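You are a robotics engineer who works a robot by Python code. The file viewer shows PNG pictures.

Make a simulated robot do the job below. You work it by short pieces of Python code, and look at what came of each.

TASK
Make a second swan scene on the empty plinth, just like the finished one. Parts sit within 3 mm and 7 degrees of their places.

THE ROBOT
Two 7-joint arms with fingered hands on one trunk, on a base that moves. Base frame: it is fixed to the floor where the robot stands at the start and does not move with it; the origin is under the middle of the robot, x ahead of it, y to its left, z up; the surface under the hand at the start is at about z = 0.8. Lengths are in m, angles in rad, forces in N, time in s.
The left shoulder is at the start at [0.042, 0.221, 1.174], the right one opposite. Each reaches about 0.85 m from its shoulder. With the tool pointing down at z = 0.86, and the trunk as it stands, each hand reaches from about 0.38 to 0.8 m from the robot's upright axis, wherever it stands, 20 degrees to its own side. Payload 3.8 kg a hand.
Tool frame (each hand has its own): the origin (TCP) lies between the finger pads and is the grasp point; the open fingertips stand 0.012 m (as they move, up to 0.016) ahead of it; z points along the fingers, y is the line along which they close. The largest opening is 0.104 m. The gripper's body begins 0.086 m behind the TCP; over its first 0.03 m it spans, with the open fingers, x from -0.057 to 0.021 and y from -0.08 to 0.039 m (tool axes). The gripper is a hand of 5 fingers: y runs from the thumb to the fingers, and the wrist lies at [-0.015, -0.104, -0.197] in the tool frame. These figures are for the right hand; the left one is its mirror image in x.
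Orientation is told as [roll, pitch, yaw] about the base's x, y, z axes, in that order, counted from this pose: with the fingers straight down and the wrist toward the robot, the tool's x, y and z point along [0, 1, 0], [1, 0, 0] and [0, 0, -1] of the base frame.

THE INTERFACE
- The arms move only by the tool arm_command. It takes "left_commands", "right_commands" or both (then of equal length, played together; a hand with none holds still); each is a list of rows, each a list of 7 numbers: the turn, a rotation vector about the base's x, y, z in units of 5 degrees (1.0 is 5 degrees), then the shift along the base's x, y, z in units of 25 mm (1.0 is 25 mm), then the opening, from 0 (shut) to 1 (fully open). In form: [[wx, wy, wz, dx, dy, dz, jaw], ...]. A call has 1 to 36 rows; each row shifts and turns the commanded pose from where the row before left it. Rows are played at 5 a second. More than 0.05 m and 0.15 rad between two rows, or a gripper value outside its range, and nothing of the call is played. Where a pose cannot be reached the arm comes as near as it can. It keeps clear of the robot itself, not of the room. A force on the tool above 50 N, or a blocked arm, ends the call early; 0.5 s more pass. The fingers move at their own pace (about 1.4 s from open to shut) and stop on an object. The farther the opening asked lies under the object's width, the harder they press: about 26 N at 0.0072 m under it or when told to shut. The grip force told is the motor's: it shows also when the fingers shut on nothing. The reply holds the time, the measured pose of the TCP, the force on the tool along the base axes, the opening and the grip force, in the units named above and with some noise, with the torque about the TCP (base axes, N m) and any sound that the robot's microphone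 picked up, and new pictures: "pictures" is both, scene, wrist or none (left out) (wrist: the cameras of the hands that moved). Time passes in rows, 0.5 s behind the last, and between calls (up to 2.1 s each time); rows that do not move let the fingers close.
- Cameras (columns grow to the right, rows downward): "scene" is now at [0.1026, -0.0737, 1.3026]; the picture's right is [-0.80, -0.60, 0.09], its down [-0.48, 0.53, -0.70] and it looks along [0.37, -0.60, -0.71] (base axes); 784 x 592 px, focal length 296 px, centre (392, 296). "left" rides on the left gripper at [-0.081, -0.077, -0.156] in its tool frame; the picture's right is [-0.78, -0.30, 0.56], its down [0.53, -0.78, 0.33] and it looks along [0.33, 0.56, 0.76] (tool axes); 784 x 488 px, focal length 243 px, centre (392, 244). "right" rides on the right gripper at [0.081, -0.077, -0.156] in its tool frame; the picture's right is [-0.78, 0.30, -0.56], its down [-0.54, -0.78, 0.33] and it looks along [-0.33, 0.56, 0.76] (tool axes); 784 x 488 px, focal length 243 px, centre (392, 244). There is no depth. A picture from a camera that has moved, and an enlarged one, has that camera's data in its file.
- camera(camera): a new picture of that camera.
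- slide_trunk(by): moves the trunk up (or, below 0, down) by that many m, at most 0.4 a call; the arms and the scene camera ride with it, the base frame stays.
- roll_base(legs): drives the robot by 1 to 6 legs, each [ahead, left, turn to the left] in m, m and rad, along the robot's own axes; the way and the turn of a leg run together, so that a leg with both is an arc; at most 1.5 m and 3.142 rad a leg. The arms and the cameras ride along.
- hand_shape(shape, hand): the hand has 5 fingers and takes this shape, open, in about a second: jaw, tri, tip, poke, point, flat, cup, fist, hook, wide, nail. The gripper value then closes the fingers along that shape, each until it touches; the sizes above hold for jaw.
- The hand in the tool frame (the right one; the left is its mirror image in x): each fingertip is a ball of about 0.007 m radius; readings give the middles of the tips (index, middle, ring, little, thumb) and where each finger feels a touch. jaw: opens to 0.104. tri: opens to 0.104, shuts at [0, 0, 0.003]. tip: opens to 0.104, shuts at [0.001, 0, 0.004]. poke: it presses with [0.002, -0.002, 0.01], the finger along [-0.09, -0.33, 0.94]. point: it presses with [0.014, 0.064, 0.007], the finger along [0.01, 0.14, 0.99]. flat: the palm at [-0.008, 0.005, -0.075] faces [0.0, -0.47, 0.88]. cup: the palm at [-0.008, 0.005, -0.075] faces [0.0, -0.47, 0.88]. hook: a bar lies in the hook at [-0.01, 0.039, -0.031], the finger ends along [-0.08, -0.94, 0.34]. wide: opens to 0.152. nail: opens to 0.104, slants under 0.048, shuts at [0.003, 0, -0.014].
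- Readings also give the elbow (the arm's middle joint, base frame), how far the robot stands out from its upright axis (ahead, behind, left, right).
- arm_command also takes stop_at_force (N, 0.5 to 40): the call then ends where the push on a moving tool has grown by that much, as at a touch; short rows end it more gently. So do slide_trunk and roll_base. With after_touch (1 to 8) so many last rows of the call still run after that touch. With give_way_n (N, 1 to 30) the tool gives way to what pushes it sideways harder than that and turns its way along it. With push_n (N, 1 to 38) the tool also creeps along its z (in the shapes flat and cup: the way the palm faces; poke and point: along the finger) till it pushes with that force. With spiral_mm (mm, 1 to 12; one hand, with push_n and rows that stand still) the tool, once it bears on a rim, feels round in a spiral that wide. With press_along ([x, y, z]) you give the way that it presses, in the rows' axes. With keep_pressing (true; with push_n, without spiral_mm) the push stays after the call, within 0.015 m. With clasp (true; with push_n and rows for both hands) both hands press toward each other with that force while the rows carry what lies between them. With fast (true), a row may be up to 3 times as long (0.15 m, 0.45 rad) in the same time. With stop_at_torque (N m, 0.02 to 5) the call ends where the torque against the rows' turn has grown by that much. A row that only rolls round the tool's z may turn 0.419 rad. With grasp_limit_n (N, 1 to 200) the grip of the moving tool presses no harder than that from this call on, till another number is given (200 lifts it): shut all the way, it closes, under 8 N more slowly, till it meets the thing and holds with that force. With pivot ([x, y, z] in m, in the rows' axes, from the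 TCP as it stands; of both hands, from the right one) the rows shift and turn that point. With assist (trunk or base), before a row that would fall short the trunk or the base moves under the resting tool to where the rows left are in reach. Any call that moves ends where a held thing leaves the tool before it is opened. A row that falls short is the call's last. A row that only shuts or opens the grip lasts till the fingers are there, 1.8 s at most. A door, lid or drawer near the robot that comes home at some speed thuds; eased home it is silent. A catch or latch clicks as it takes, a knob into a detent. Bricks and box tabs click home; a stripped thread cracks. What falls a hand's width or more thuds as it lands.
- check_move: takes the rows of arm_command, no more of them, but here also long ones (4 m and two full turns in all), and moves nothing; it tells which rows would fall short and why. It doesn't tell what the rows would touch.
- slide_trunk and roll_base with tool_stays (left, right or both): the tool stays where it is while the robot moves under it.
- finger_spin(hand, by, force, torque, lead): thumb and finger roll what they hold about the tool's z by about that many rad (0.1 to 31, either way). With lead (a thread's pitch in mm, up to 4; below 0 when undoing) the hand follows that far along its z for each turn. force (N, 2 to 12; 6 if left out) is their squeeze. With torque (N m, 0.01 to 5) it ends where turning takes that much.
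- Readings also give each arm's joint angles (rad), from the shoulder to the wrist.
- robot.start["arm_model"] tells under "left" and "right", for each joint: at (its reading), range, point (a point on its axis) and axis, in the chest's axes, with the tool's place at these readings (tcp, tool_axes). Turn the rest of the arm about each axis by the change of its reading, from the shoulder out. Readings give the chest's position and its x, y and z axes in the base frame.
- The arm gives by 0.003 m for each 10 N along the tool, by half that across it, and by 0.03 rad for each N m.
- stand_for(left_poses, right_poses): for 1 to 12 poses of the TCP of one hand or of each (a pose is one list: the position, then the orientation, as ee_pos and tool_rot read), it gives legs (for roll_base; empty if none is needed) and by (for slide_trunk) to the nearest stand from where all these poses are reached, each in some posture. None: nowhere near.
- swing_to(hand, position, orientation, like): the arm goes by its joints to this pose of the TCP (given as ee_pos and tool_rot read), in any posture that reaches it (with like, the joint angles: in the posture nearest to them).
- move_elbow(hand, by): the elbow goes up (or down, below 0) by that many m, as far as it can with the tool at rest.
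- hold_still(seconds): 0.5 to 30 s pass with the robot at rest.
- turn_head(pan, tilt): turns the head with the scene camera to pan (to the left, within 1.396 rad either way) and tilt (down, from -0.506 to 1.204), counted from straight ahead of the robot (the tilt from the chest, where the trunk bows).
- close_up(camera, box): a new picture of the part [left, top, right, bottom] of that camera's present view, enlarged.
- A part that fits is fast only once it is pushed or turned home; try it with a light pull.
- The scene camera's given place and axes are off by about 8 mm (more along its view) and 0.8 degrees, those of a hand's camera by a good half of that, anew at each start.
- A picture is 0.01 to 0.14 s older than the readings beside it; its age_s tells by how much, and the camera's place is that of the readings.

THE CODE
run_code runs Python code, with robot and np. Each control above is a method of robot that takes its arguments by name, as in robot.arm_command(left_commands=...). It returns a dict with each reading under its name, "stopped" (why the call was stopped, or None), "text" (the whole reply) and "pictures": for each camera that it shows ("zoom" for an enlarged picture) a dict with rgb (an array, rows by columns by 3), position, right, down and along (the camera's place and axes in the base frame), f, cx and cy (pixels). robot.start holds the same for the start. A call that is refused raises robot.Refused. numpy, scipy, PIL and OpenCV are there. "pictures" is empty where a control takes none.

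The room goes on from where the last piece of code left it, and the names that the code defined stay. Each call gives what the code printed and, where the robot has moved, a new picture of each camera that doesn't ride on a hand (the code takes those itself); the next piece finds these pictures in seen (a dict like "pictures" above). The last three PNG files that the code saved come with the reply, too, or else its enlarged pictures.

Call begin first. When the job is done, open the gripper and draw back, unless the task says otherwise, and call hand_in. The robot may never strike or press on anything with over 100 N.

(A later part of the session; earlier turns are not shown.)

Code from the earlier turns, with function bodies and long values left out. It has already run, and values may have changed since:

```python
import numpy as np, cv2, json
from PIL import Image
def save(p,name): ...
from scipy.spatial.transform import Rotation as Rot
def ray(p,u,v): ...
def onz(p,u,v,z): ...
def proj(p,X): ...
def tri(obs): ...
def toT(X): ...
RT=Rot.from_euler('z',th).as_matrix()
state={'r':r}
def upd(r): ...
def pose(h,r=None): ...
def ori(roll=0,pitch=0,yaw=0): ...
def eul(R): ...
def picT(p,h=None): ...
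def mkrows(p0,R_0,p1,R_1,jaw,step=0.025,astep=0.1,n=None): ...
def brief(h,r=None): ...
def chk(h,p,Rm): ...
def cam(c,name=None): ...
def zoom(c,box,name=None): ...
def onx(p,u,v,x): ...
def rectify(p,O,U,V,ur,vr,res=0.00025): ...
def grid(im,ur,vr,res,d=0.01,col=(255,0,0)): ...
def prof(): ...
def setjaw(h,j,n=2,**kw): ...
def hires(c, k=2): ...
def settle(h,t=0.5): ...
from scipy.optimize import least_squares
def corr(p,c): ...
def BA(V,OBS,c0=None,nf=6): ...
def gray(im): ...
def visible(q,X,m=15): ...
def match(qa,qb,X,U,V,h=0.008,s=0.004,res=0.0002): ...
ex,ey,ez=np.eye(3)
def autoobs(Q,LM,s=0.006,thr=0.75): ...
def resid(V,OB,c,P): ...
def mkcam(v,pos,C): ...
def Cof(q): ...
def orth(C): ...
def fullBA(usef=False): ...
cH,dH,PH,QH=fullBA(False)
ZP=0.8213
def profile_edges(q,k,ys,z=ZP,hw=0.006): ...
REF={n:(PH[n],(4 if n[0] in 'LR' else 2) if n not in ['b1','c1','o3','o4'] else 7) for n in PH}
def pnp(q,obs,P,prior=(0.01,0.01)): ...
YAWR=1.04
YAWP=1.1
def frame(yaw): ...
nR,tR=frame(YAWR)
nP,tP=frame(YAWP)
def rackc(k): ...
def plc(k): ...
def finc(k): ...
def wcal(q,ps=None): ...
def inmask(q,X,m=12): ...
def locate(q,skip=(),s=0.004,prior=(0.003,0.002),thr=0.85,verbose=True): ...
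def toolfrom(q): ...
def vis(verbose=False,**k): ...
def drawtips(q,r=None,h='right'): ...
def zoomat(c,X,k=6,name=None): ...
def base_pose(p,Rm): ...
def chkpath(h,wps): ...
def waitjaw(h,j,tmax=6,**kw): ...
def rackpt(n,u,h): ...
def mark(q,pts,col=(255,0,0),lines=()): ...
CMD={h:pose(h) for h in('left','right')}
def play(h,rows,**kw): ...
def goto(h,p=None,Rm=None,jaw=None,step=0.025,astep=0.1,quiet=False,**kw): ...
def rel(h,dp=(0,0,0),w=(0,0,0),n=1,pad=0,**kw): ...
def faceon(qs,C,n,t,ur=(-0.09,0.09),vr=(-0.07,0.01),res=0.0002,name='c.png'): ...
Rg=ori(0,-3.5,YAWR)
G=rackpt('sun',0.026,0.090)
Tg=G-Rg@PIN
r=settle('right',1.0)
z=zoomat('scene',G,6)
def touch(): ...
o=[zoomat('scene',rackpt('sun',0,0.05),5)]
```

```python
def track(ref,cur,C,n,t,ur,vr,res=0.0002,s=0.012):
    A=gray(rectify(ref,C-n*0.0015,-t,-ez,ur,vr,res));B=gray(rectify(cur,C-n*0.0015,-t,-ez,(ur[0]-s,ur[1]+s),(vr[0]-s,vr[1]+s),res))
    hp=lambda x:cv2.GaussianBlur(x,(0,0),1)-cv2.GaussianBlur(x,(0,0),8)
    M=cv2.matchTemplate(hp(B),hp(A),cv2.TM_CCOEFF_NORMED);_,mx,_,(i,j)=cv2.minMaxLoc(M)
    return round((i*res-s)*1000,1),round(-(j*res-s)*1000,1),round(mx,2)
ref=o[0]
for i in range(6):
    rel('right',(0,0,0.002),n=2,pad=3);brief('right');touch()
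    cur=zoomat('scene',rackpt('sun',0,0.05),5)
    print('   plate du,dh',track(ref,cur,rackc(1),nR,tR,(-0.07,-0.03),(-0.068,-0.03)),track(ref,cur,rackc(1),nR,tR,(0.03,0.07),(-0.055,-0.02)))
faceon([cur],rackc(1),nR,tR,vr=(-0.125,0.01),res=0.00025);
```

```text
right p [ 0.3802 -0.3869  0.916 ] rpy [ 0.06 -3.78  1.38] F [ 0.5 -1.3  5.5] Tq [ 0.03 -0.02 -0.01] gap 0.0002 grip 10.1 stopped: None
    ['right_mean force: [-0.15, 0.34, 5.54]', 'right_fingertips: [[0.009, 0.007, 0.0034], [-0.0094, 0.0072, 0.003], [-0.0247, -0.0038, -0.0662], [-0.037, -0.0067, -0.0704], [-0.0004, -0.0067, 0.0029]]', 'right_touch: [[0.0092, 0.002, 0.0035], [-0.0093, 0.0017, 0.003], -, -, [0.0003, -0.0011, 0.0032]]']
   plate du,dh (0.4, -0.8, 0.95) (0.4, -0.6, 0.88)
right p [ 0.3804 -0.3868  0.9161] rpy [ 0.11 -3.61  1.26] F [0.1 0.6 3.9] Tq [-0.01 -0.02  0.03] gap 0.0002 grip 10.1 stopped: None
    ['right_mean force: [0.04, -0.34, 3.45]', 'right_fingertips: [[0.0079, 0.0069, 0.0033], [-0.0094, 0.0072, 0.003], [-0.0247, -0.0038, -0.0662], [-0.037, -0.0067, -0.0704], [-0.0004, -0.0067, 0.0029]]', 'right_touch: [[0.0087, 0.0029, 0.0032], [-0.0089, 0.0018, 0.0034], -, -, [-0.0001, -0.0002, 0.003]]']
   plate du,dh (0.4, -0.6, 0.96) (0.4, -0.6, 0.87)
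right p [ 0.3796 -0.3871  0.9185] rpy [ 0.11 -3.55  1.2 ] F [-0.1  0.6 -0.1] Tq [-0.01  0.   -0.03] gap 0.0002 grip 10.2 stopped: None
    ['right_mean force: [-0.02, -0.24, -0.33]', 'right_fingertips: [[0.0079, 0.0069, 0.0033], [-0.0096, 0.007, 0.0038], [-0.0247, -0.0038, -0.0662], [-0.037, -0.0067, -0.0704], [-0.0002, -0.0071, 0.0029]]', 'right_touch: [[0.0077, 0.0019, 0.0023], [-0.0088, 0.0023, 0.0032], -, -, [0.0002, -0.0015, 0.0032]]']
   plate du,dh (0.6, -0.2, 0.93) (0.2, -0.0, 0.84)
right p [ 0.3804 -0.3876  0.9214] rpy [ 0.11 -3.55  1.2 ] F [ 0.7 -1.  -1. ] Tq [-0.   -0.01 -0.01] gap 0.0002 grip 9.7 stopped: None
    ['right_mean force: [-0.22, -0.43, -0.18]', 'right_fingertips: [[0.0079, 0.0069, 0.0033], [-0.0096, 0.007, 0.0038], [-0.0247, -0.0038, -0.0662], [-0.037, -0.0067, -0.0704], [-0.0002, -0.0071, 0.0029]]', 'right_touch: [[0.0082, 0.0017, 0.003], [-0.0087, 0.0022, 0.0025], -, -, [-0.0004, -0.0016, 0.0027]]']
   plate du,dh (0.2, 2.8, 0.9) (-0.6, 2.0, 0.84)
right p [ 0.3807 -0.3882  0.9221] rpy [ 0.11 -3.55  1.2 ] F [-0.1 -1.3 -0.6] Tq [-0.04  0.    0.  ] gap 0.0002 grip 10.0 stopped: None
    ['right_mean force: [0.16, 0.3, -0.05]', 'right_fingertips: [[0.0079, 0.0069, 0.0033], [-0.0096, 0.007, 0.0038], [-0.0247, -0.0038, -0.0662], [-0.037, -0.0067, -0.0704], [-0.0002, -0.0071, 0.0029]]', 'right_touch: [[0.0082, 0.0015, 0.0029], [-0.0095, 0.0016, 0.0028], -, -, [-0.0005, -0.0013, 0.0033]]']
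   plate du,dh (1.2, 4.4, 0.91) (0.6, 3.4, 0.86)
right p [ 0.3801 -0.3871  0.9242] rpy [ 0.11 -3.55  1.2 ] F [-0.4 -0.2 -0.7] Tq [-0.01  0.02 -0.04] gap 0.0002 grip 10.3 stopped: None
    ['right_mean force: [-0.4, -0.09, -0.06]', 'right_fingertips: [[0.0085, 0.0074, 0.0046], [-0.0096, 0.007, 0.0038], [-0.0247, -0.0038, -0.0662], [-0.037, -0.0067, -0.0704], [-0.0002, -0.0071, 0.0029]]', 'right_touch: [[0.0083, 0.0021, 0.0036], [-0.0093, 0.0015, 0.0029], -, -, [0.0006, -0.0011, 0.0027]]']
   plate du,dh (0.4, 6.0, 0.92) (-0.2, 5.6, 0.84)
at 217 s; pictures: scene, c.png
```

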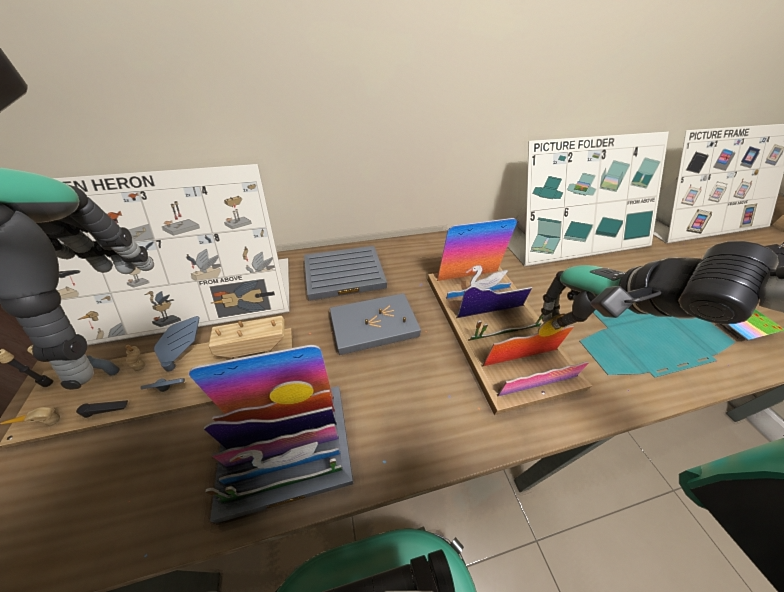

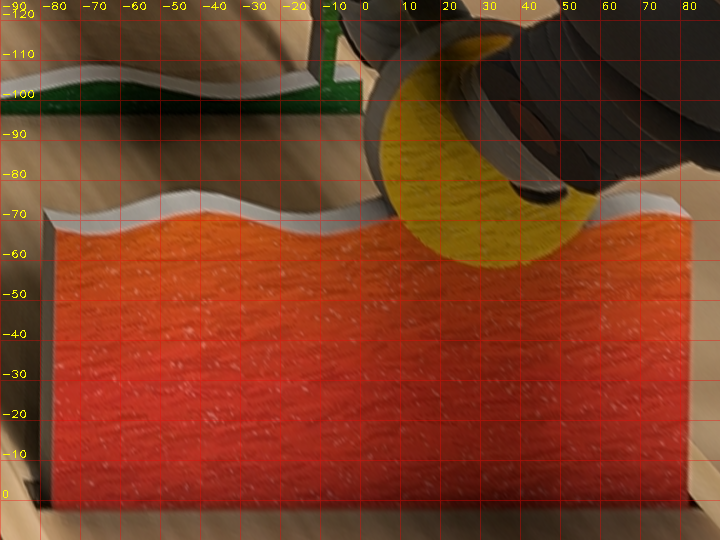

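```python
prev=cur
for i in range(4):
    rel('right',(0,0,0.004),n=4,pad=2);brief('right')
    cur=zoomat('scene',rackpt('sun',0,0.06),5)
    print('   plate du,dh',track(prev,cur,rackc(1),nR,tR,(-0.07,-0.03),(-0.075,-0.04)),track(prev,cur,rackc(1),nR,tR,(0.03,0.07),(-0.06,-0.03)));prev=cur
touch()
w=wcal(hires('right'));save(w,'w.png')
faceon([cur,w],rackc(1),nR,tR,vr=(-0.135,0.01),res=0.00025);
```

```text
right p [ 0.3782 -0.3877  0.9292] rpy [ 0.06 -3.67  1.26] F [ 0.   0.4 -0.2] Tq [-0.01 -0.03  0.03] gap 0.0002 grip 10.3 stopped: None
   plate du,dh (-0.2, 3.4, 0.89) (0.0, 4.2, 0.89)
right p [ 0.3791 -0.3888  0.9327] rpy [ 0.06 -3.67  1.26] F [-0.5  0.3 -0.8] Tq [ 0.03 -0.01  0.  ] gap 0.0002 grip 10.1 stopped: None
   plate du,dh (0.6, 4.6, 0.86) (0.4, 3.6, 0.89)
right p [ 0.3789 -0.3877  0.9361] rpy [ 0.   -3.5   1.26] F [-0.2  0.4  0.9] Tq [-0.05 -0.03 -0.02] gap 0.0002 grip 10.0 stopped: None
   plate du,dh (2.0, 1.2, 0.65) (-0.8, 5.2, 0.55)
right p [ 0.3794 -0.3876  0.9402] rpy [ 0.11 -3.61  1.32] F [-0.  -0.1 -0.9] Tq [-0.02 -0.02  0.02] gap 0.0002 grip 9.9 stopped: None
   plate du,dh (-0.4, 4.0, 0.84) (-0.6, 4.2, 0.86)
    ['right_mean force: [-0.11, -0.09, 0.04]', 'right_fingertips: [[0.0086, 0.0064, 0.0051], [-0.0096, 0.007, 0.0038], [-0.0247, -0.0038, -0.0662], [-0.037, -0.0067, -0.0704], [-0.0002, -0.0071, 0.0029]]', 'right_touch: [[0.0089, 0.0028, 0.0031], [-0.0095, 0.0013, 0.0029], -, -, [0.0002, -0.0008, 0.0034]]']
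at 222 s; pictures: scene, w.png, c.png
```

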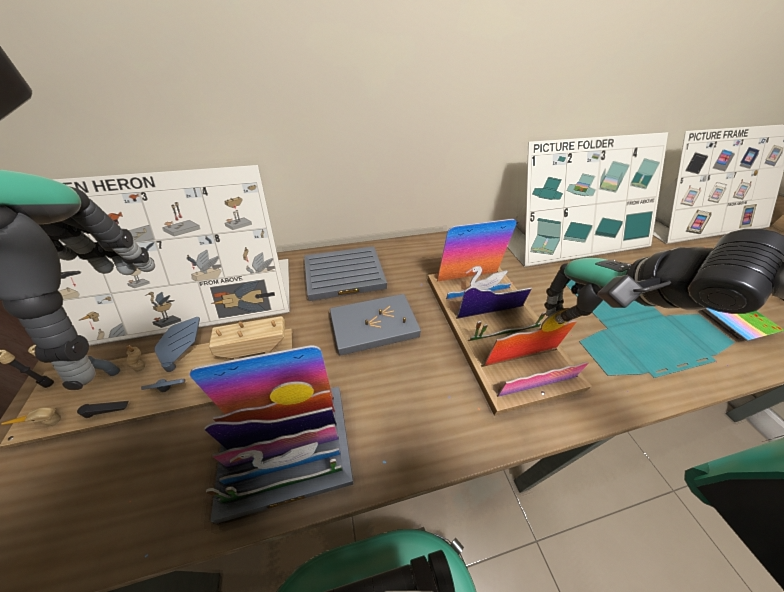

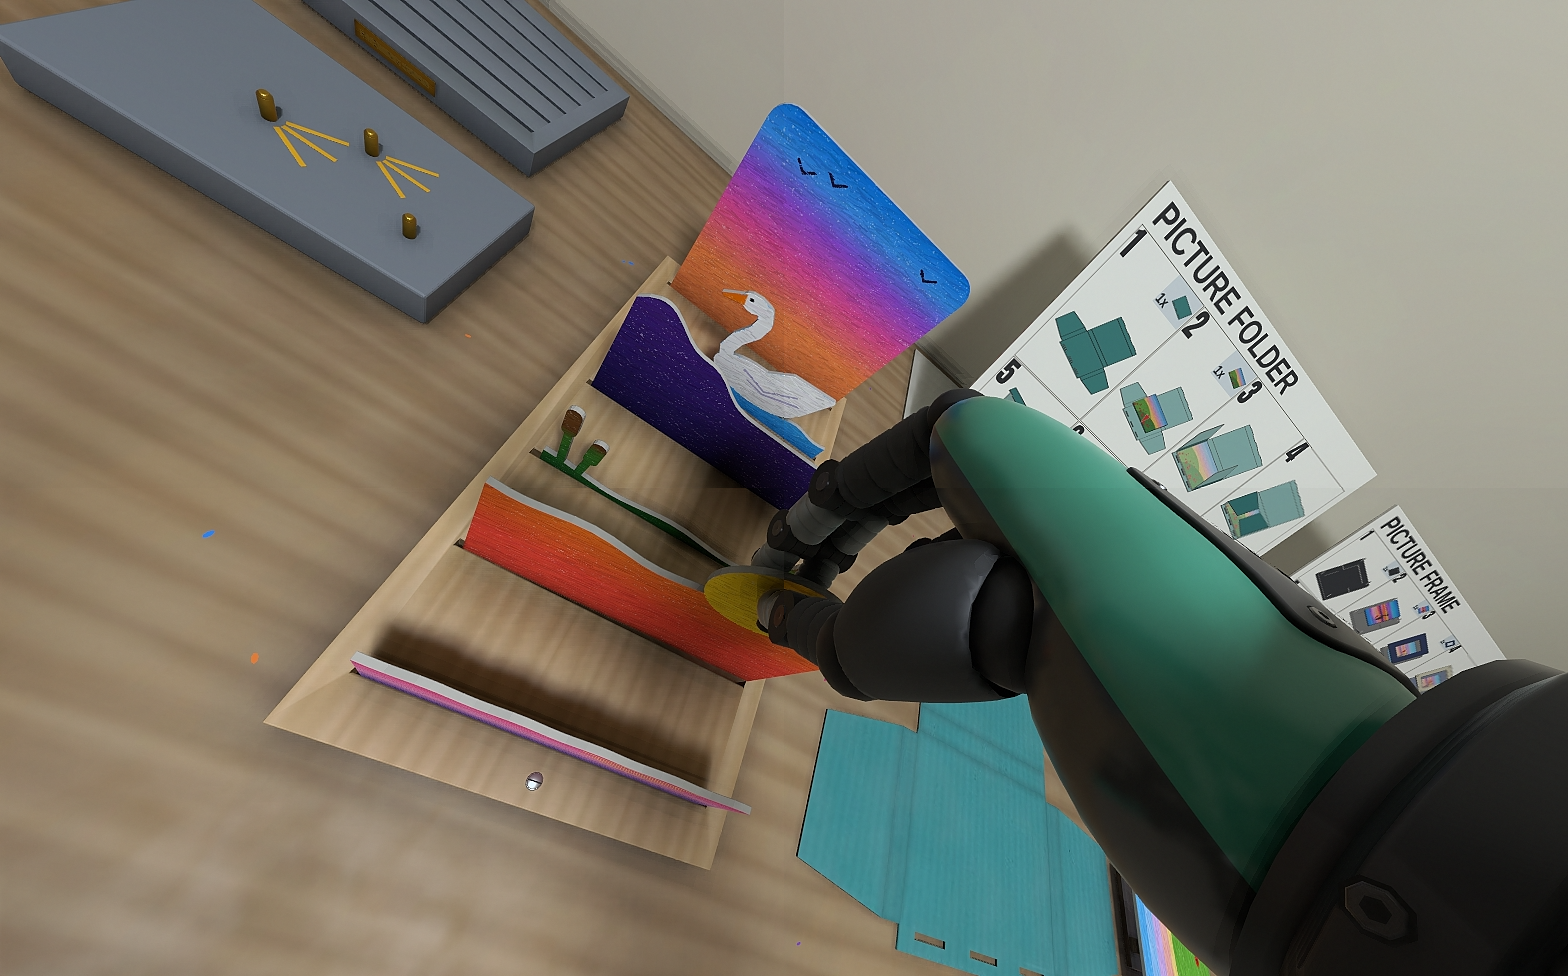

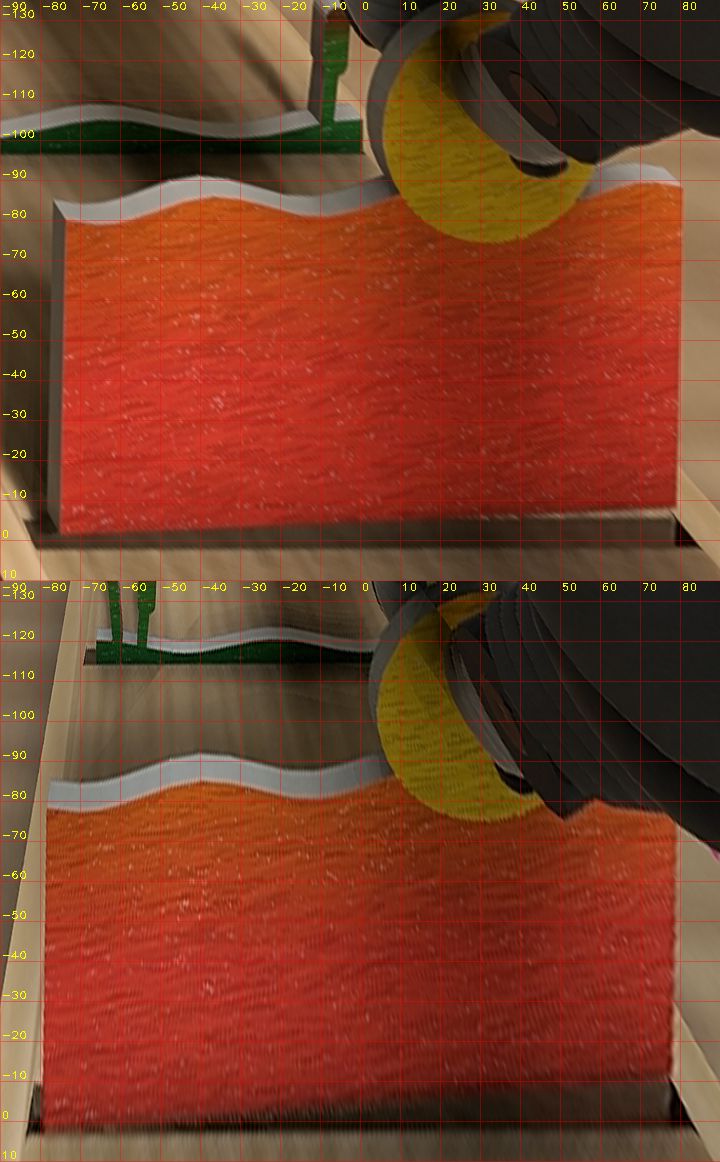

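```python
from scipy.ndimage import map_coordinates, gaussian_filter1d
SIDE=dict(sun=(0.075,0.075),reeds=(0.025,0.025),swan=(0.029,0.029),lake=(0.057,0.057),hill=(0.09,0.068),sky=(0.14,0.14))
def Rpl(roll,pitch,yaw): return Rot.from_euler('xyz',[roll,pitch,yaw],degrees=True).as_matrix()
def samp(q,uv):
    return np.stack([map_coordinates(q['rgb'][...,c],[uv[...,1]-0.5,uv[...,0]-0.5],order=1,output=np.float32,mode='nearest') for c in range(3)],-1)
def edgepts(q,O,Rm,name,spx,hmin=0.003,bottom=True):
    n,t,up=Rm.T;out=[]
    E=[(O+t*0.08,up,t,np.linspace(hmin,SIDE[name][0]-0.003,14),'L'),(O-t*0.08,up,-t,np.linspace(hmin,SIDE[name][1]-0.003,14),'R')]
    if bottom:E.append((O,t,-up,np.linspace(-0.075,0.075,31),'B'))
    for A,d,o,ss,tag in E:
        for s_ in ss:
            X=A+d*s_
            if not inmask(q,X,4):continue
            c=proj(q,X);dd=proj(q,X+d*0.001)-c;dd/=np.linalg.norm(dd);nn=np.array([-dd[1],dd[0]])
            if nn@(proj(q,X+o*0.001)-c)<0:nn=-nn
            a=np.arange(-spx-3,spx+3.01,0.25);b=np.linspace(-4,4,9)*q['f']/1000
            I=samp(q,c+a[:,None,None]*nn+b[None,:,None]*dd).mean(1)
            ch=I/(I.sum(1,keepdims=True)+15)
            g=np.linalg.norm(gaussian_filter1d(ch,3,axis=0,order=1),axis=1)*4
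            gi=np.linalg.norm(gaussian_filter1d(I,3,axis=0,order=1),axis=1)*4
            g[:12]=0;g[-12:]=0
            if g.max()<0.008:continue
            pk=[i for i in range(1,len(g)-1) if g[i]>=g[i-1] and g[i]>=g[i+1] and g[i]>0.55*g.max()]
            i=pk[0]
            lo,hi=max(i-10,0),min(i+11,len(a));v=I[hi-1]-I[lo]
            fr=np.clip((I[lo:hi]-I[lo])@v/(v@v+1e-6),0,1)
            pos=a[hi-1]-(np.trapezoid(fr,dx=0.25))
            out.append((tag,c+nn*pos))
    return out
def fitplate(qs,O,Rm,name,searches=(0.004,0.002,0.001,0.0007),hmin=0.003,bottom=True,prior=(0.01,0.1),show=None,verbose=True):
    O0,R_0=np.array(O),Rm;x=np.zeros(6)
    def P(x):return O0+x[3:],Rot.from_rotvec(x[:3]).as_matrix()@R_0
    for sm in searches:
        O,Rm=P(x)
        sc=[q['f']/((O-q['position'])@q['along']) for q in qs]
        pts=[edgepts(q,O,Rm,name,max(2,sm*k),hmin,bottom) for q,k in zip(qs,sc)]
        def res(x,tags=False):
            O,Rm=P(x);n,t,up=Rm.T;out=[]
            for q,pp,k in zip(qs,pts,sc):
                for tag,(A,B) in dict(L=(O+t*0.08,O+t*0.08+up*0.05),R=(O-t*0.08,O-t*0.08+up*0.05),B=(O-t*0.08,O+t*0.08)).items():
                    uv=np.array([p for tg,p in pp if tg==tag])
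                    if not len(uv):continue
                    a,b=proj(q,A),proj(q,B);d=(b-a)/np.linalg.norm(b-a)
                    e=((uv-a)@np.array([-d[1],d[0]]))/k/0.0001
                    out.append((q['cam'][0]+tag,len(e),round(float(np.median(e))*0.1,2),round(float(np.median(np.abs(e)))*0.1,2)) if tags else e)
            return out if tags else np.concatenate(out+[x[3:]/prior[0],x[:3]/prior[1]])
        x=least_squares(res,x,loss='cauchy',f_scale=max(1,sm/0.0007),x_scale=0.001).x
    O,Rm=P(x)
    if verbose:print('fit',res(x,True))
    if show:
        ims=[]
        for q,pp in zip(qs,pts):
            n,t,up=Rm.T
            cs=np.array([proj(q,O+t*a+up*b) for a in(-.095,.095) for b in(-0.02,min(0.09,max(SIDE[name]))+0.01)])
            H,W=q['rgb'].shape[:2];x0,y0=np.clip(cs.min(0),0,[W-50,H-50]).astype(int);x1,y1=np.clip(cs.max(0),0,[W,H]).astype(int)
            k=min(800/(x1-x0),700/(y1-y0));im=cv2.resize(np.ascontiguousarray(q['rgb'][y0:y1,x0:x1]),None,fx=k,fy=k,interpolation=cv2.INTER_CUBIC)
            im=(255*(im/255.)**0.75).astype(np.uint8)
            for tg,p in pp:cv2.circle(im,(int((p[0]-x0)*k),int((p[1]-y0)*k)),1,(0,255,255),-1)
            for X in [O+t*.08,O-t*.08,O+t*.08+up*SIDE[name][0],O-t*.08+up*SIDE[name][1]]:
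                p=proj(q,X);cv2.circle(im,(int((p[0]-x0)*k),int((p[1]-y0)*k)),5,(0,255,0),1)
            ims.append(np.pad(im,((0,702-im.shape[0]),(0,0),(0,0))))
        Image.fromarray(np.hstack(ims)).save(show)
    return O,Rm
def peul(Rm):return Rot.from_matrix(Rm).as_euler('xyz',degrees=True)
O=rackc(1)-nR*0.0015+ez*0.005-tR*0.0005;Rm=Rpl(0,0,YAWR+1.5)
for i in range(3):
    s=zoomat('scene',O+ez*0.04,6);w=zoomat('right',O+ez*0.035,2.2)
    O,Rm=fitplate([w,s],O,Rm,'sun',show='a.png');print(O,peul(Rm))
    if i<2:settle('right',4)
```

```text
fit [('rL', 14, -0.01, 0.04), ('rB', 31, 0.4, 0.43), ('sL', 14, 0.01, 0.01), ('sR', 14, 0.01, 0.02), ('sB', 31, -0.01, 0.02)]
[ 0.3767 -0.3631  0.8259] [ 0.7895 -0.287   2.6808]
fit [('rL', 14, -0.0, 0.04), ('rB', 31, 0.46, 0.48), ('sL', 14, 0.0, 0.0), ('sR', 14, 0.01, 0.02), ('sB', 31, -0.01, 0.02)]
[ 0.3765 -0.3631  0.8258] [ 0.8    -0.246   2.6701]
fit [('rL', 14, -0.0, 0.03), ('rB', 31, 0.43, 0.46), ('sL', 14, -0.0, 0.01), ('sR', 14, 0.01, 0.01), ('sB', 31, -0.01, 0.02)]
[ 0.3765 -0.3631  0.8258] [ 0.814  -0.2356  2.6747]
at 230 s; pictures: scene, a.png
```

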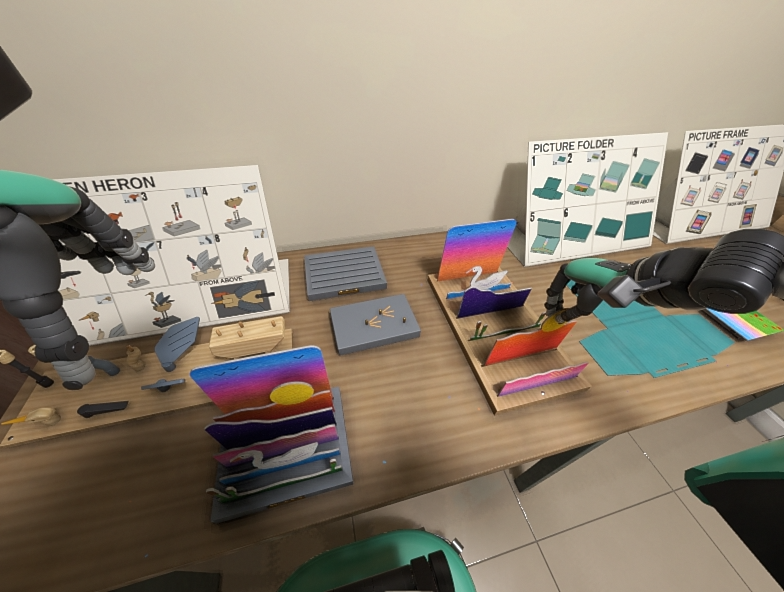

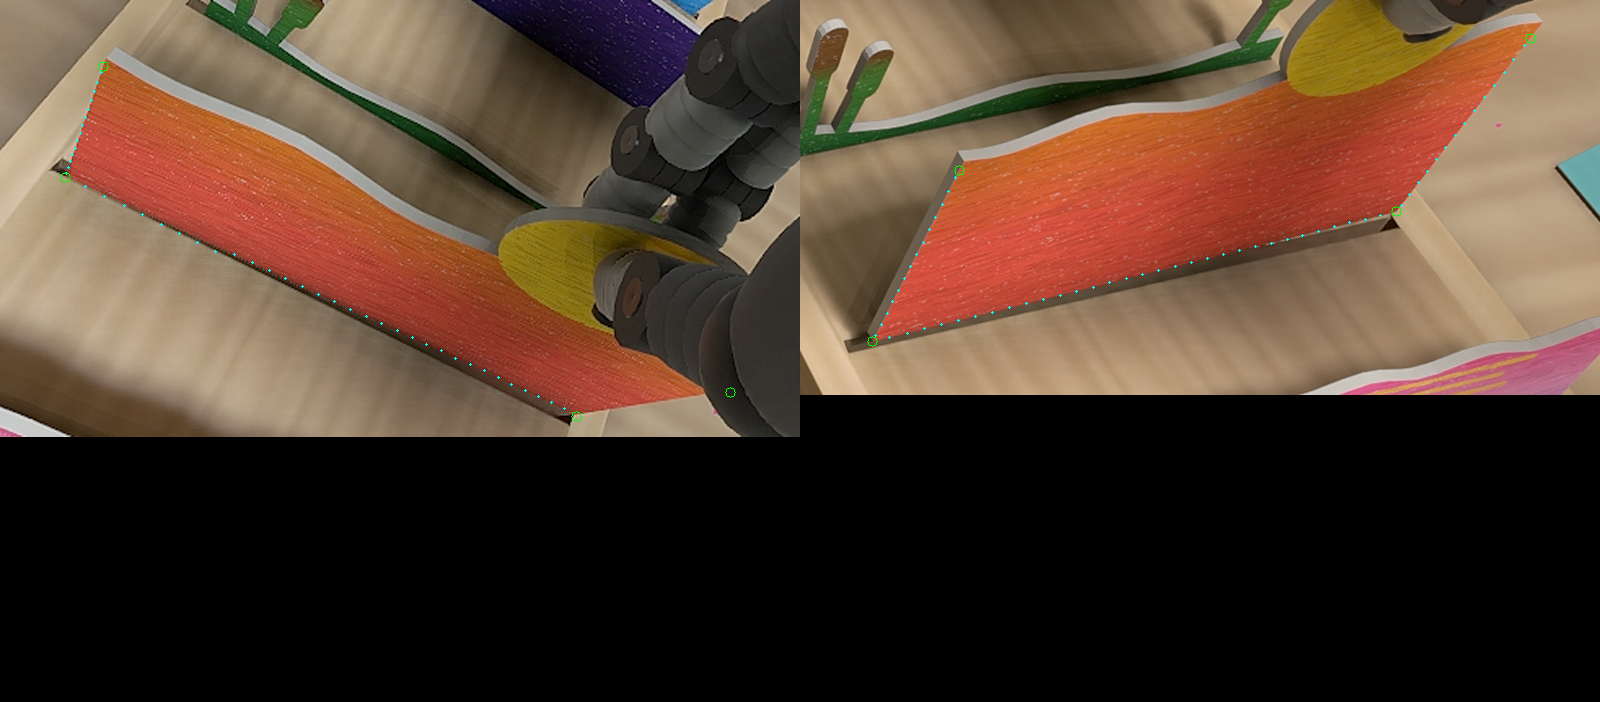

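```python
HOLD={}
def sethold(O,Rm,ps=None):
    p,Rt=ps or pose('right');HOLD['O']=Rt.T@(O-p);HOLD['R']=Rt.T@Rm
def plate_now(ps=None):
    p,Rt=ps or pose('right');return p+Rt@HOLD['O'],Rt@HOLD['R']
def tool_for(O,Rm):
    Rt=Rm@HOLD['R'].T;return O-Rt@HOLD['O'],Rt
def slotO(k): return plc(k)-nP*0.0015
sethold(O,Rm);print(HOLD)
p,Rt=pose('right')
pH,RH=tool_for(slotO(5)+ez*0.015,Rpl(0,0,YAWP));print(pH,eul(RH))
W=[([0.385,-0.387,0.965],Rt),([0.40,-0.25,0.975],Rt),([0.45,-0.15,0.985],RH),([0.62,pH[1],0.985],RH),(pH+ez*0.02,RH),(pH,RH)]
t=chkpath('right',W);print(t)
if t.startswith('every'):
    for p,Rt in W:
        r=goto('right',p,Rt,step=0.012)
        if r['stopped']:break
    touch()
    w=wcal(hires('right'));save(w,'w.png')
```

```text
{'O': array([ 0.0243, -0.0094,  0.114 ]), 'R': array([[ 0.0235,  0.9997, -0.0113],
       [ 0.998 , -0.0228,  0.0592],
       [ 0.0589, -0.0127, -0.9982]])}
[ 0.7608 -0.0843  0.9509] [-0.6489 -3.393  -0.2085]
right hand would fall short: row 4 (row 4: joint 4 at its end (1 is at the shoulder); short by 0.023 m and 0.0 rad; another posture of the arm reaches the last pose; with assist the robot looks for a place from which the rows are in reach)
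at 230 s; pictures: scene
```

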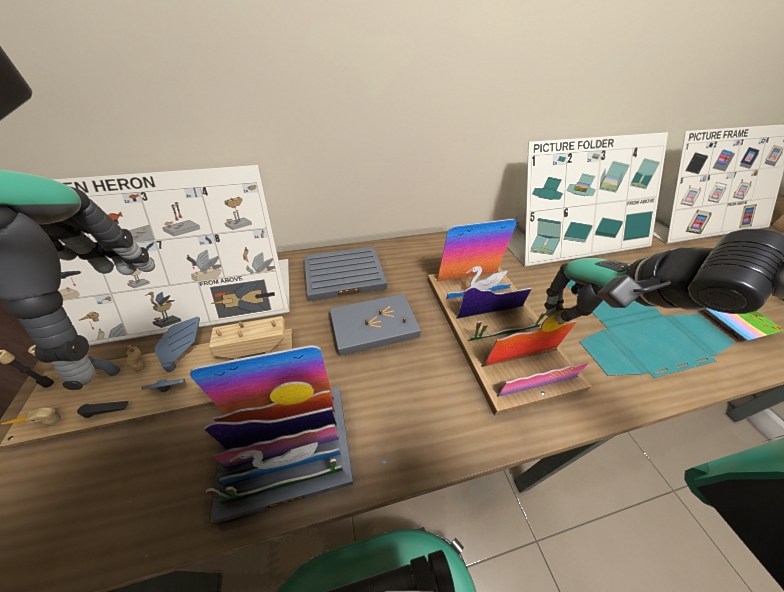

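```python
p,Rt=CMD['right']
W=[([0.385,-0.387,1.02],Rt),([0.46,-0.33,1.025],Rt),([0.47,-0.15,1.02],RH),([0.62,pH[1],0.995],RH),(pH+ez*0.025,RH),(pH,RH)]
t=chkpath('right',W);print(t)
if t.startswith('every'):
    for p,Rt in W:
        r=goto('right',p,Rt,step=0.012)
        if r['stopped']:break
    touch()
    w=wcal(hires('right'));save(w,'w.png')
```

```text
every row is in reach
right p [ 0.3847 -0.3865  1.021 ] rpy [ 0.11 -3.55  1.32] F [-0.3 -0.9 -0.9] Tq [-0.01 -0.    0.02] gap 0.0002 grip 9.7 stopped: None
right p [ 0.46   -0.3313  1.026 ] rpy [ 0.17 -3.44  1.2 ] F [-0.8  0.1 -0.3] Tq [-0.02 -0.01  0.  ] gap 0.0002 grip 10.1 stopped: None
right p [ 0.4687 -0.1489  1.0219] rpy [-0.74 -3.27 -0.29] F [-0.1 -0.   0. ] Tq [-0.01 -0.05 -0.03] gap 0.0002 grip 10.4 stopped: None
right p [ 0.6187 -0.0831  0.9951] rpy [-0.74 -3.21 -0.29] F [ 0.8  0.2 -0.2] Tq [0.   0.   0.04] gap 0.0002 grip 10.0 stopped: None
right p [ 0.7623 -0.0826  0.9765] rpy [-0.63 -3.04 -0.17] F [-0.1  0.5 -0.4] Tq [-0.01  0.03  0.02] gap 0.0002 grip 9.7 stopped: None
right p [ 0.7613 -0.0857  0.9503] rpy [-0.57 -3.27 -0.23] F [-0.3 -0.  -1.4] Tq [-0.   -0.02 -0.01] gap 0.0002 grip 10.2 stopped: None
    ['right_fingertips: [[0.0086, 0.0064, 0.0051], [-0.0083, 0.0069, 0.0027], [-0.0247, -0.0038, -0.0662], [-0.037, -0.0067, -0.0704], [-0.0001, -0.0063, 0.0034]]', 'right_touch: [[0.0093, 0.0024, 0.0029], [-0.0092, 0.0016, 0.003], -, -, [0.0005, -0.0007, 0.0034]]']
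at 246 s; pictures: scene, w.png
```

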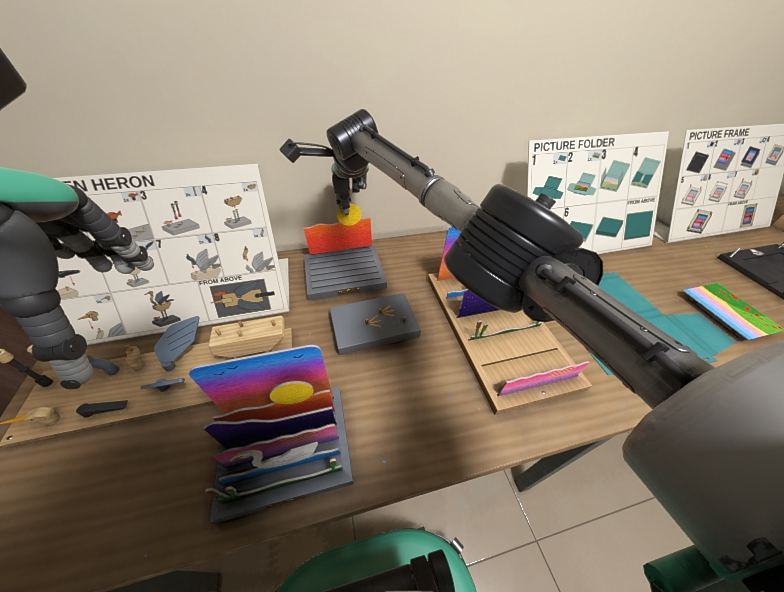

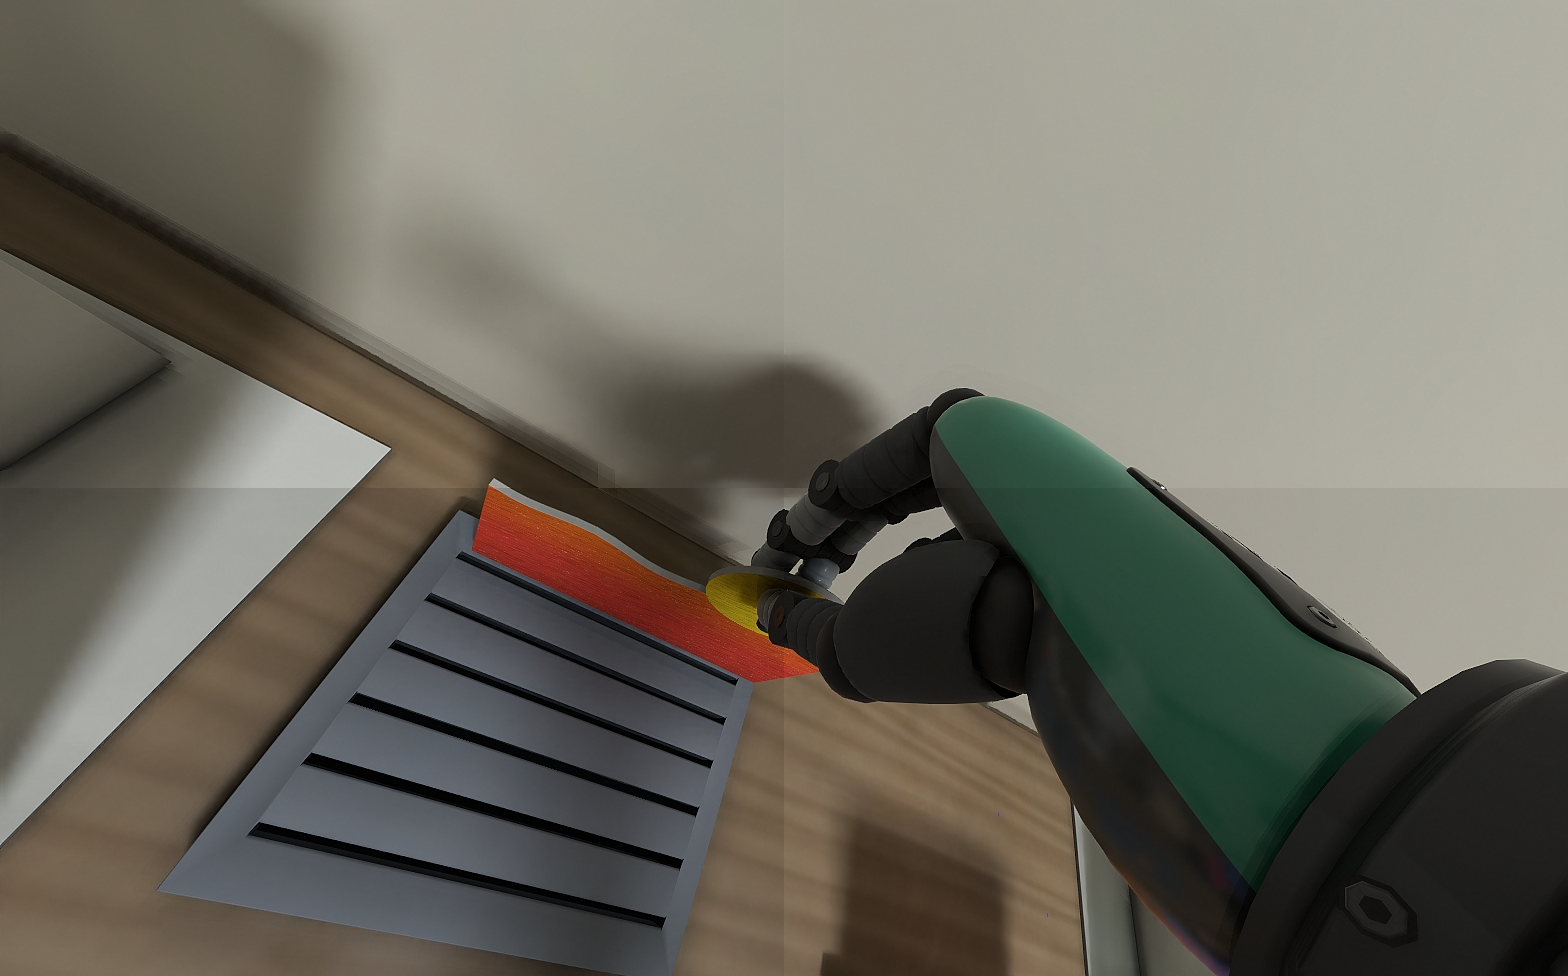

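```python
SL=0.0809;SW=0.00185
def slotobs(q,slots,spx,occl=None):
    out=[]
    for k in slots:
        C=plc(k)
        for s_ in np.linspace(-0.074,0.074,13):
            X=C+tP*s_
            if not inmask(q,X,8) or (occl and occl(q,X)):continue
            a=np.arange(-0.004-spx,0.004+spx,0.00005)
            I=samp(q,proj(q,(X+a[:,None,None]*nP+np.linspace(-0.003,0.003,9)[None,:,None]*tP).reshape(-1,3)).reshape(len(a),9,2)).mean(1)
            sat=(I.max(1)-I.min(1))/(I.max(1)+8);g=I.mean(1)
            G1=gaussian_filter1d(g,5,order=1)
            n=74;sc=np.minimum(-G1[:-n],G1[n:]);i=int(np.argmax(sc))
            if sc[i]<0.25 or i<16 or i+n>len(a)-17:continue
            if sat[i-14]>0.35 or sat[i+n+14]>0.35:continue
            def edge(j):
                lo,hi=j-15,j+16;fr=np.clip((g[lo:hi]-g[lo])/(g[hi-1]-g[lo]+1e-6),0,1);return a[hi-1]-np.trapezoid(fr,dx=0.00005)
            e0,e1=edge(i),edge(i+n)
            if abs(e1-e0-0.0037)>0.0006:continue
            out.append(('l',k,proj(q,X+nP*(e0+e1)/2)))
        for sg in (1,-1):
            X=C+tP*SL*sg
            if not inmask(q,X,8) or (occl and occl(q,X)):continue
            a=np.arange(-0.002-spx,0.002+spx,0.00005)
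            def prof_(off):return samp(q,proj(q,(X+a[:,None,None]*tP*sg+(off+np.linspace(-0.0007,0.0007,5))[None,:,None]*nP).reshape(-1,3)).reshape(len(a),5,2)).mean((1,2))
            g=prof_(0);G1=gaussian_filter1d(g,5,order=1);G1[:16]=0;G1[-17:]=0;j=int(np.argmax(G1))
            if G1[j]<0.25:continue
            lo,hi=j-15,j+16;fr=np.clip((g[lo:hi]-g[lo])/(g[hi-1]-g[lo]+1e-6),0,1)
            out.append(('e',(k,sg),proj(q,X+tP*sg*(a[hi-1]-np.trapezoid(fr,dx=0.00005)))))
    return out
def plinthfit(q0,slots,prior=(0.0015,0.0008),occl=None,lms=(),verbose=True):
    c=np.zeros(6)
    for spx in (0.003,0.0012,0.001):
        q=corr(q0,c);ob=slotobs(q,slots,spx,occl);pts={}
        for n in lms:
            X,ref=REF[n]
            if inmask(q,X):
                Y,sc=match(QH[ref],q,X,ex,ey,h=0.006,s=0.004)
                if Y is not None and sc>0.88:pts[n]=proj(q,Y)
        def res(c):
            q=corr(q0,c);out=[]
            for tg,k,uv in ob:
                X=onz(q,uv[0],uv[1],ZP)
                out.append((X-plc(k))@nP/0.00012 if tg=='l' else ((X-plc(k[0]))@tP-SL*k[1])/0.00012)
            for n,uv in pts.items():out+=list((onz(q,*uv,PH[n][2])-PH[n])[:2]/0.00015)
            return np.r_[out,c[:3]/prior[0],c[3:]/prior[1]]
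        s=least_squares(res,c,loss='cauchy',f_scale=max(1,spx/0.001),x_scale=0.001);c=s.x
    if verbose:print(' loc',q0['cam'],'lines',sum(o[0]=='l' for o in ob),'ends',sum(o[0]=='e' for o in ob),'lms',len(pts),'c',np.round(c*1000,2),'med mm',round(float(np.median(np.abs(s.fun[:-6])))*0.12,3) if len(s.fun)>6 else None)
    return corr(q0,c)
def report(O,Rm,k):
    n,t,up=Rm.T;C=plc(k);o=[]
    for sg in (1,-1):
        X=O+n*0.0015+t*0.08*sg-C;o.append(np.round([X@nP*1000,(X@tP-0.08*sg)*1000,X[2]*1000],2))
    print(' foot L (dn,dt,dz)',o[0],' R',o[1],' rpy',np.round(peul(Rm)-[0,0,YAWP],2));return o
TOES=['A1','A2','A3','B1','B2','B3','o1','o2']
def measure(name,k,slots,show='a.png',wslots=None,**kw):
    O,Rm=plate_now()
    w=plinthfit(zoomat('right',O+[-0.03,0,0.01],1.8),wslots if wslots is not None else slots)
    s=plinthfit(zoomat('scene',O+[-0.075,0,0.0],5),slots,prior=(0.002,0.002),lms=TOES)
    O,Rm=fitplate([w,s],O,Rm,name,show=show,**kw)
    report(O,Rm,k);return O,Rm,w,s
O,Rm,w,s=measure('sun',5,range(6))
sethold(O,Rm,toolfrom(w));print(HOLD)
```

```text
loc right lines 78 ends 12 lms 0 c [ 0.14  0.02  1.26 -0.49 -0.57 -0.84] med mm 0.029
 loc scene lines 78 ends 12 lms 5 c [-2.24 -0.09 -0.93  0.02 -1.71  0.15] med mm 0.015
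fit [('rL', 14, -0.03, 0.03), ('rB', 30, 0.01, 0.04), ('sL', 14, 0.02, 0.06), ('sR', 14, 0.03, 0.04), ('sB', 31, -0.01, 0.03)]
 foot L (dn,dt,dz) [ 2.5  -3.22 11.3 ]  R [ 0.73 -3.14 16.02]  rpy [-1.69 -0.05 -0.63]
{'O': array([ 0.0212, -0.008 ,  0.1154]), 'R': array([[ 0.0136,  0.9997,  0.0203],
       [ 0.9983, -0.0147,  0.0562],
       [ 0.0565,  0.0195, -0.9982]])}
at 246 s; pictures: a.png
```

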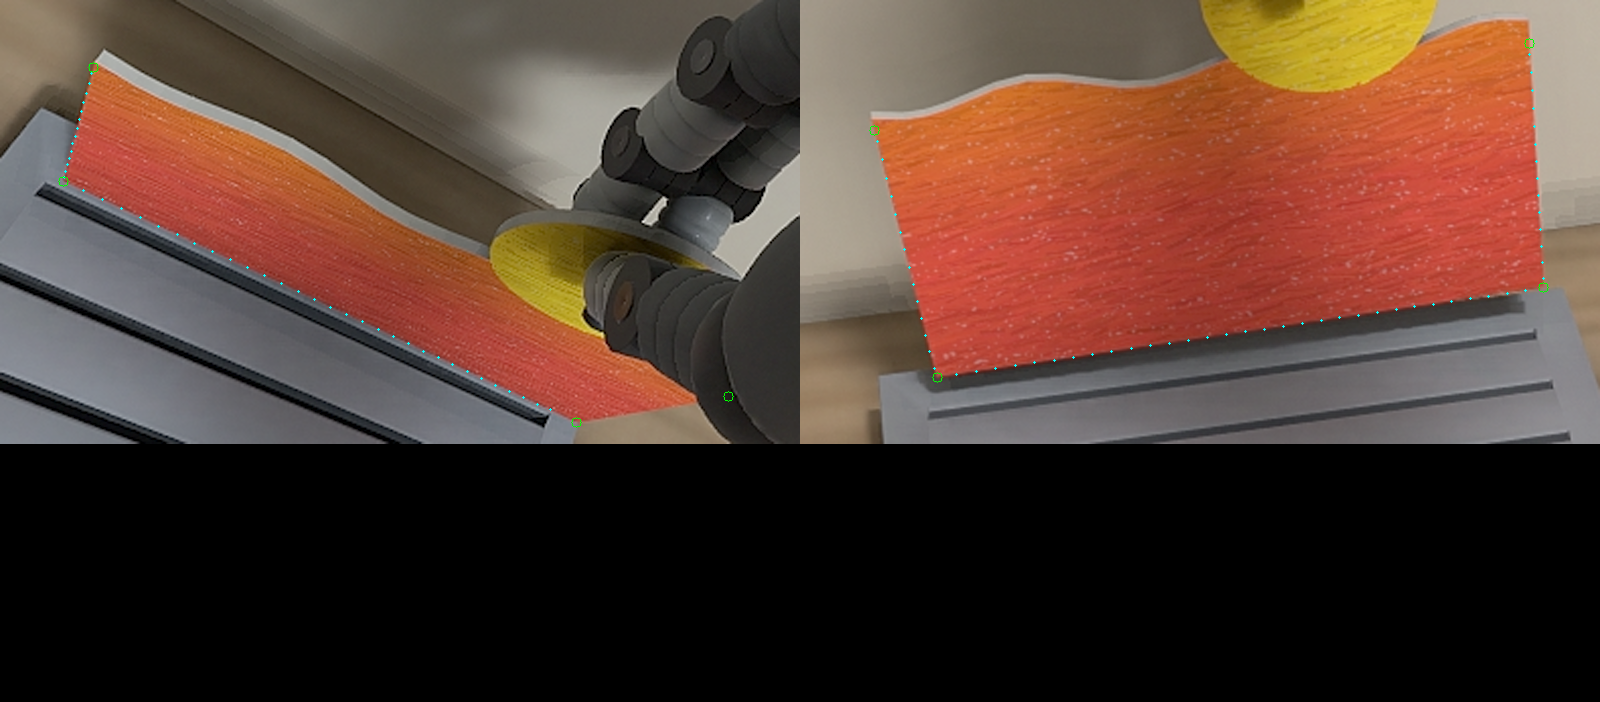

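```python
class Servo:
    # keeps the sum of commands and the mean offset that the cameras see
    def __init__(s): s.p=np.zeros(3);s.b=[]
    def see(s,w,O,Rm):
        s.pt,s.Rt=toolfrom(w);sethold(O,Rm,(s.pt,s.Rt));s.b.append(s.pt-s.p);s.O,s.R=O,Rm
    def go(s,O,Rm,n=None,turn=True,**kw):
        if not turn: Rm=s.R
        pt,Rt=tool_for(O,Rm)
        dp=pt-(s.p+np.mean(s.b[-5:],0));w=np.degrees(Rot.from_matrix(Rt@s.Rt.T).as_rotvec())
        if n is None:n=int(max(2,np.ceil(np.linalg.norm(dp)/0.002),np.ceil(np.linalg.norm(w)/0.5)))
        r=rel('right',dp,w,n=n,pad=2,**kw);s.p=s.p+dp
        print('cmd',np.round(dp*1000,2),np.round(w,2),'F',np.round(RT.T@np.array(r.get('right_mean force',r['right_wrist_force'])),2),'stopped',r['stopped'])
        if r['stopped']:s.p=np.zeros(3);s.b=[]
        return r
def target(k,dz,roll,dt=0,dn=0,pitch=0):
    # dz: height of the lower corner over the plinth
    Rm=Rpl(roll,pitch,YAWP)
    return plc(k)+nP*dn+tP*dt+ez*(dz+0.08*abs(np.sin(np.radians(roll))))-Rm[:,0]*0.0015,Rm
SV=Servo();SV.see(w,O,Rm)
SV.go(*target(5,0.005,-1.7,-0.0005));O,Rm,w,s=measure('sun',5,range(6));SV.see(w,O,Rm)
SV.go(*target(5,0.002,-1.7,-0.0005));O,Rm,w,s=measure('sun',5,range(6));SV.see(w,O,Rm)
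```

```text
cmd [-1.34  2.67 -6.28] [-0.01  0.05  0.63] F [-0.23 -0.01 -0.65] stopped None
 loc right lines 66 ends 11 lms 0 c [ 0.35 -0.62  1.04 -0.05 -0.31 -0.02] med mm 0.026
 loc scene lines 78 ends 12 lms 6 c [-1.87 -0.54 -0.88  0.36 -1.44  0.57] med mm 0.018
fit [('rL', 14, -0.01, 0.01), ('rB', 30, 0.01, 0.06), ('sL', 14, 0.05, 0.08), ('sR', 14, -0.0, 0.06), ('sB', 31, 0.0, 0.02)]
 foot L (dn,dt,dz) [0.91 0.22 5.57]  R [ 1.19  0.28 10.1 ]  rpy [-1.62 -0.36  0.11]
cmd [ 0.07 -0.09 -3.23] [-0.08  0.36 -0.11] F [ 0.09  0.06 -0.11] stopped None
 loc right lines 65 ends 11 lms 0 c [ 0.31 -0.21  1.3   0.09 -1.95  0.75] med mm 0.023
 loc scene lines 67 ends 12 lms 6 c [-1.96  0.12 -0.79 -0.08 -1.43  0.27] med mm 0.021
fit [('rL', 14, -0.01, 0.03), ('rB', 31, 0.0, 0.08), ('sL', 14, 0.03, 0.09), ('sR', 14, 0.02, 0.05), ('sB', 31, 0.0, 0.02)]
 foot L (dn,dt,dz) [-2.44  3.95  5.46]  R [0.73 3.99 4.92]  rpy [0.19 0.18 1.14]
at 248 s; pictures: scene, a.png
```

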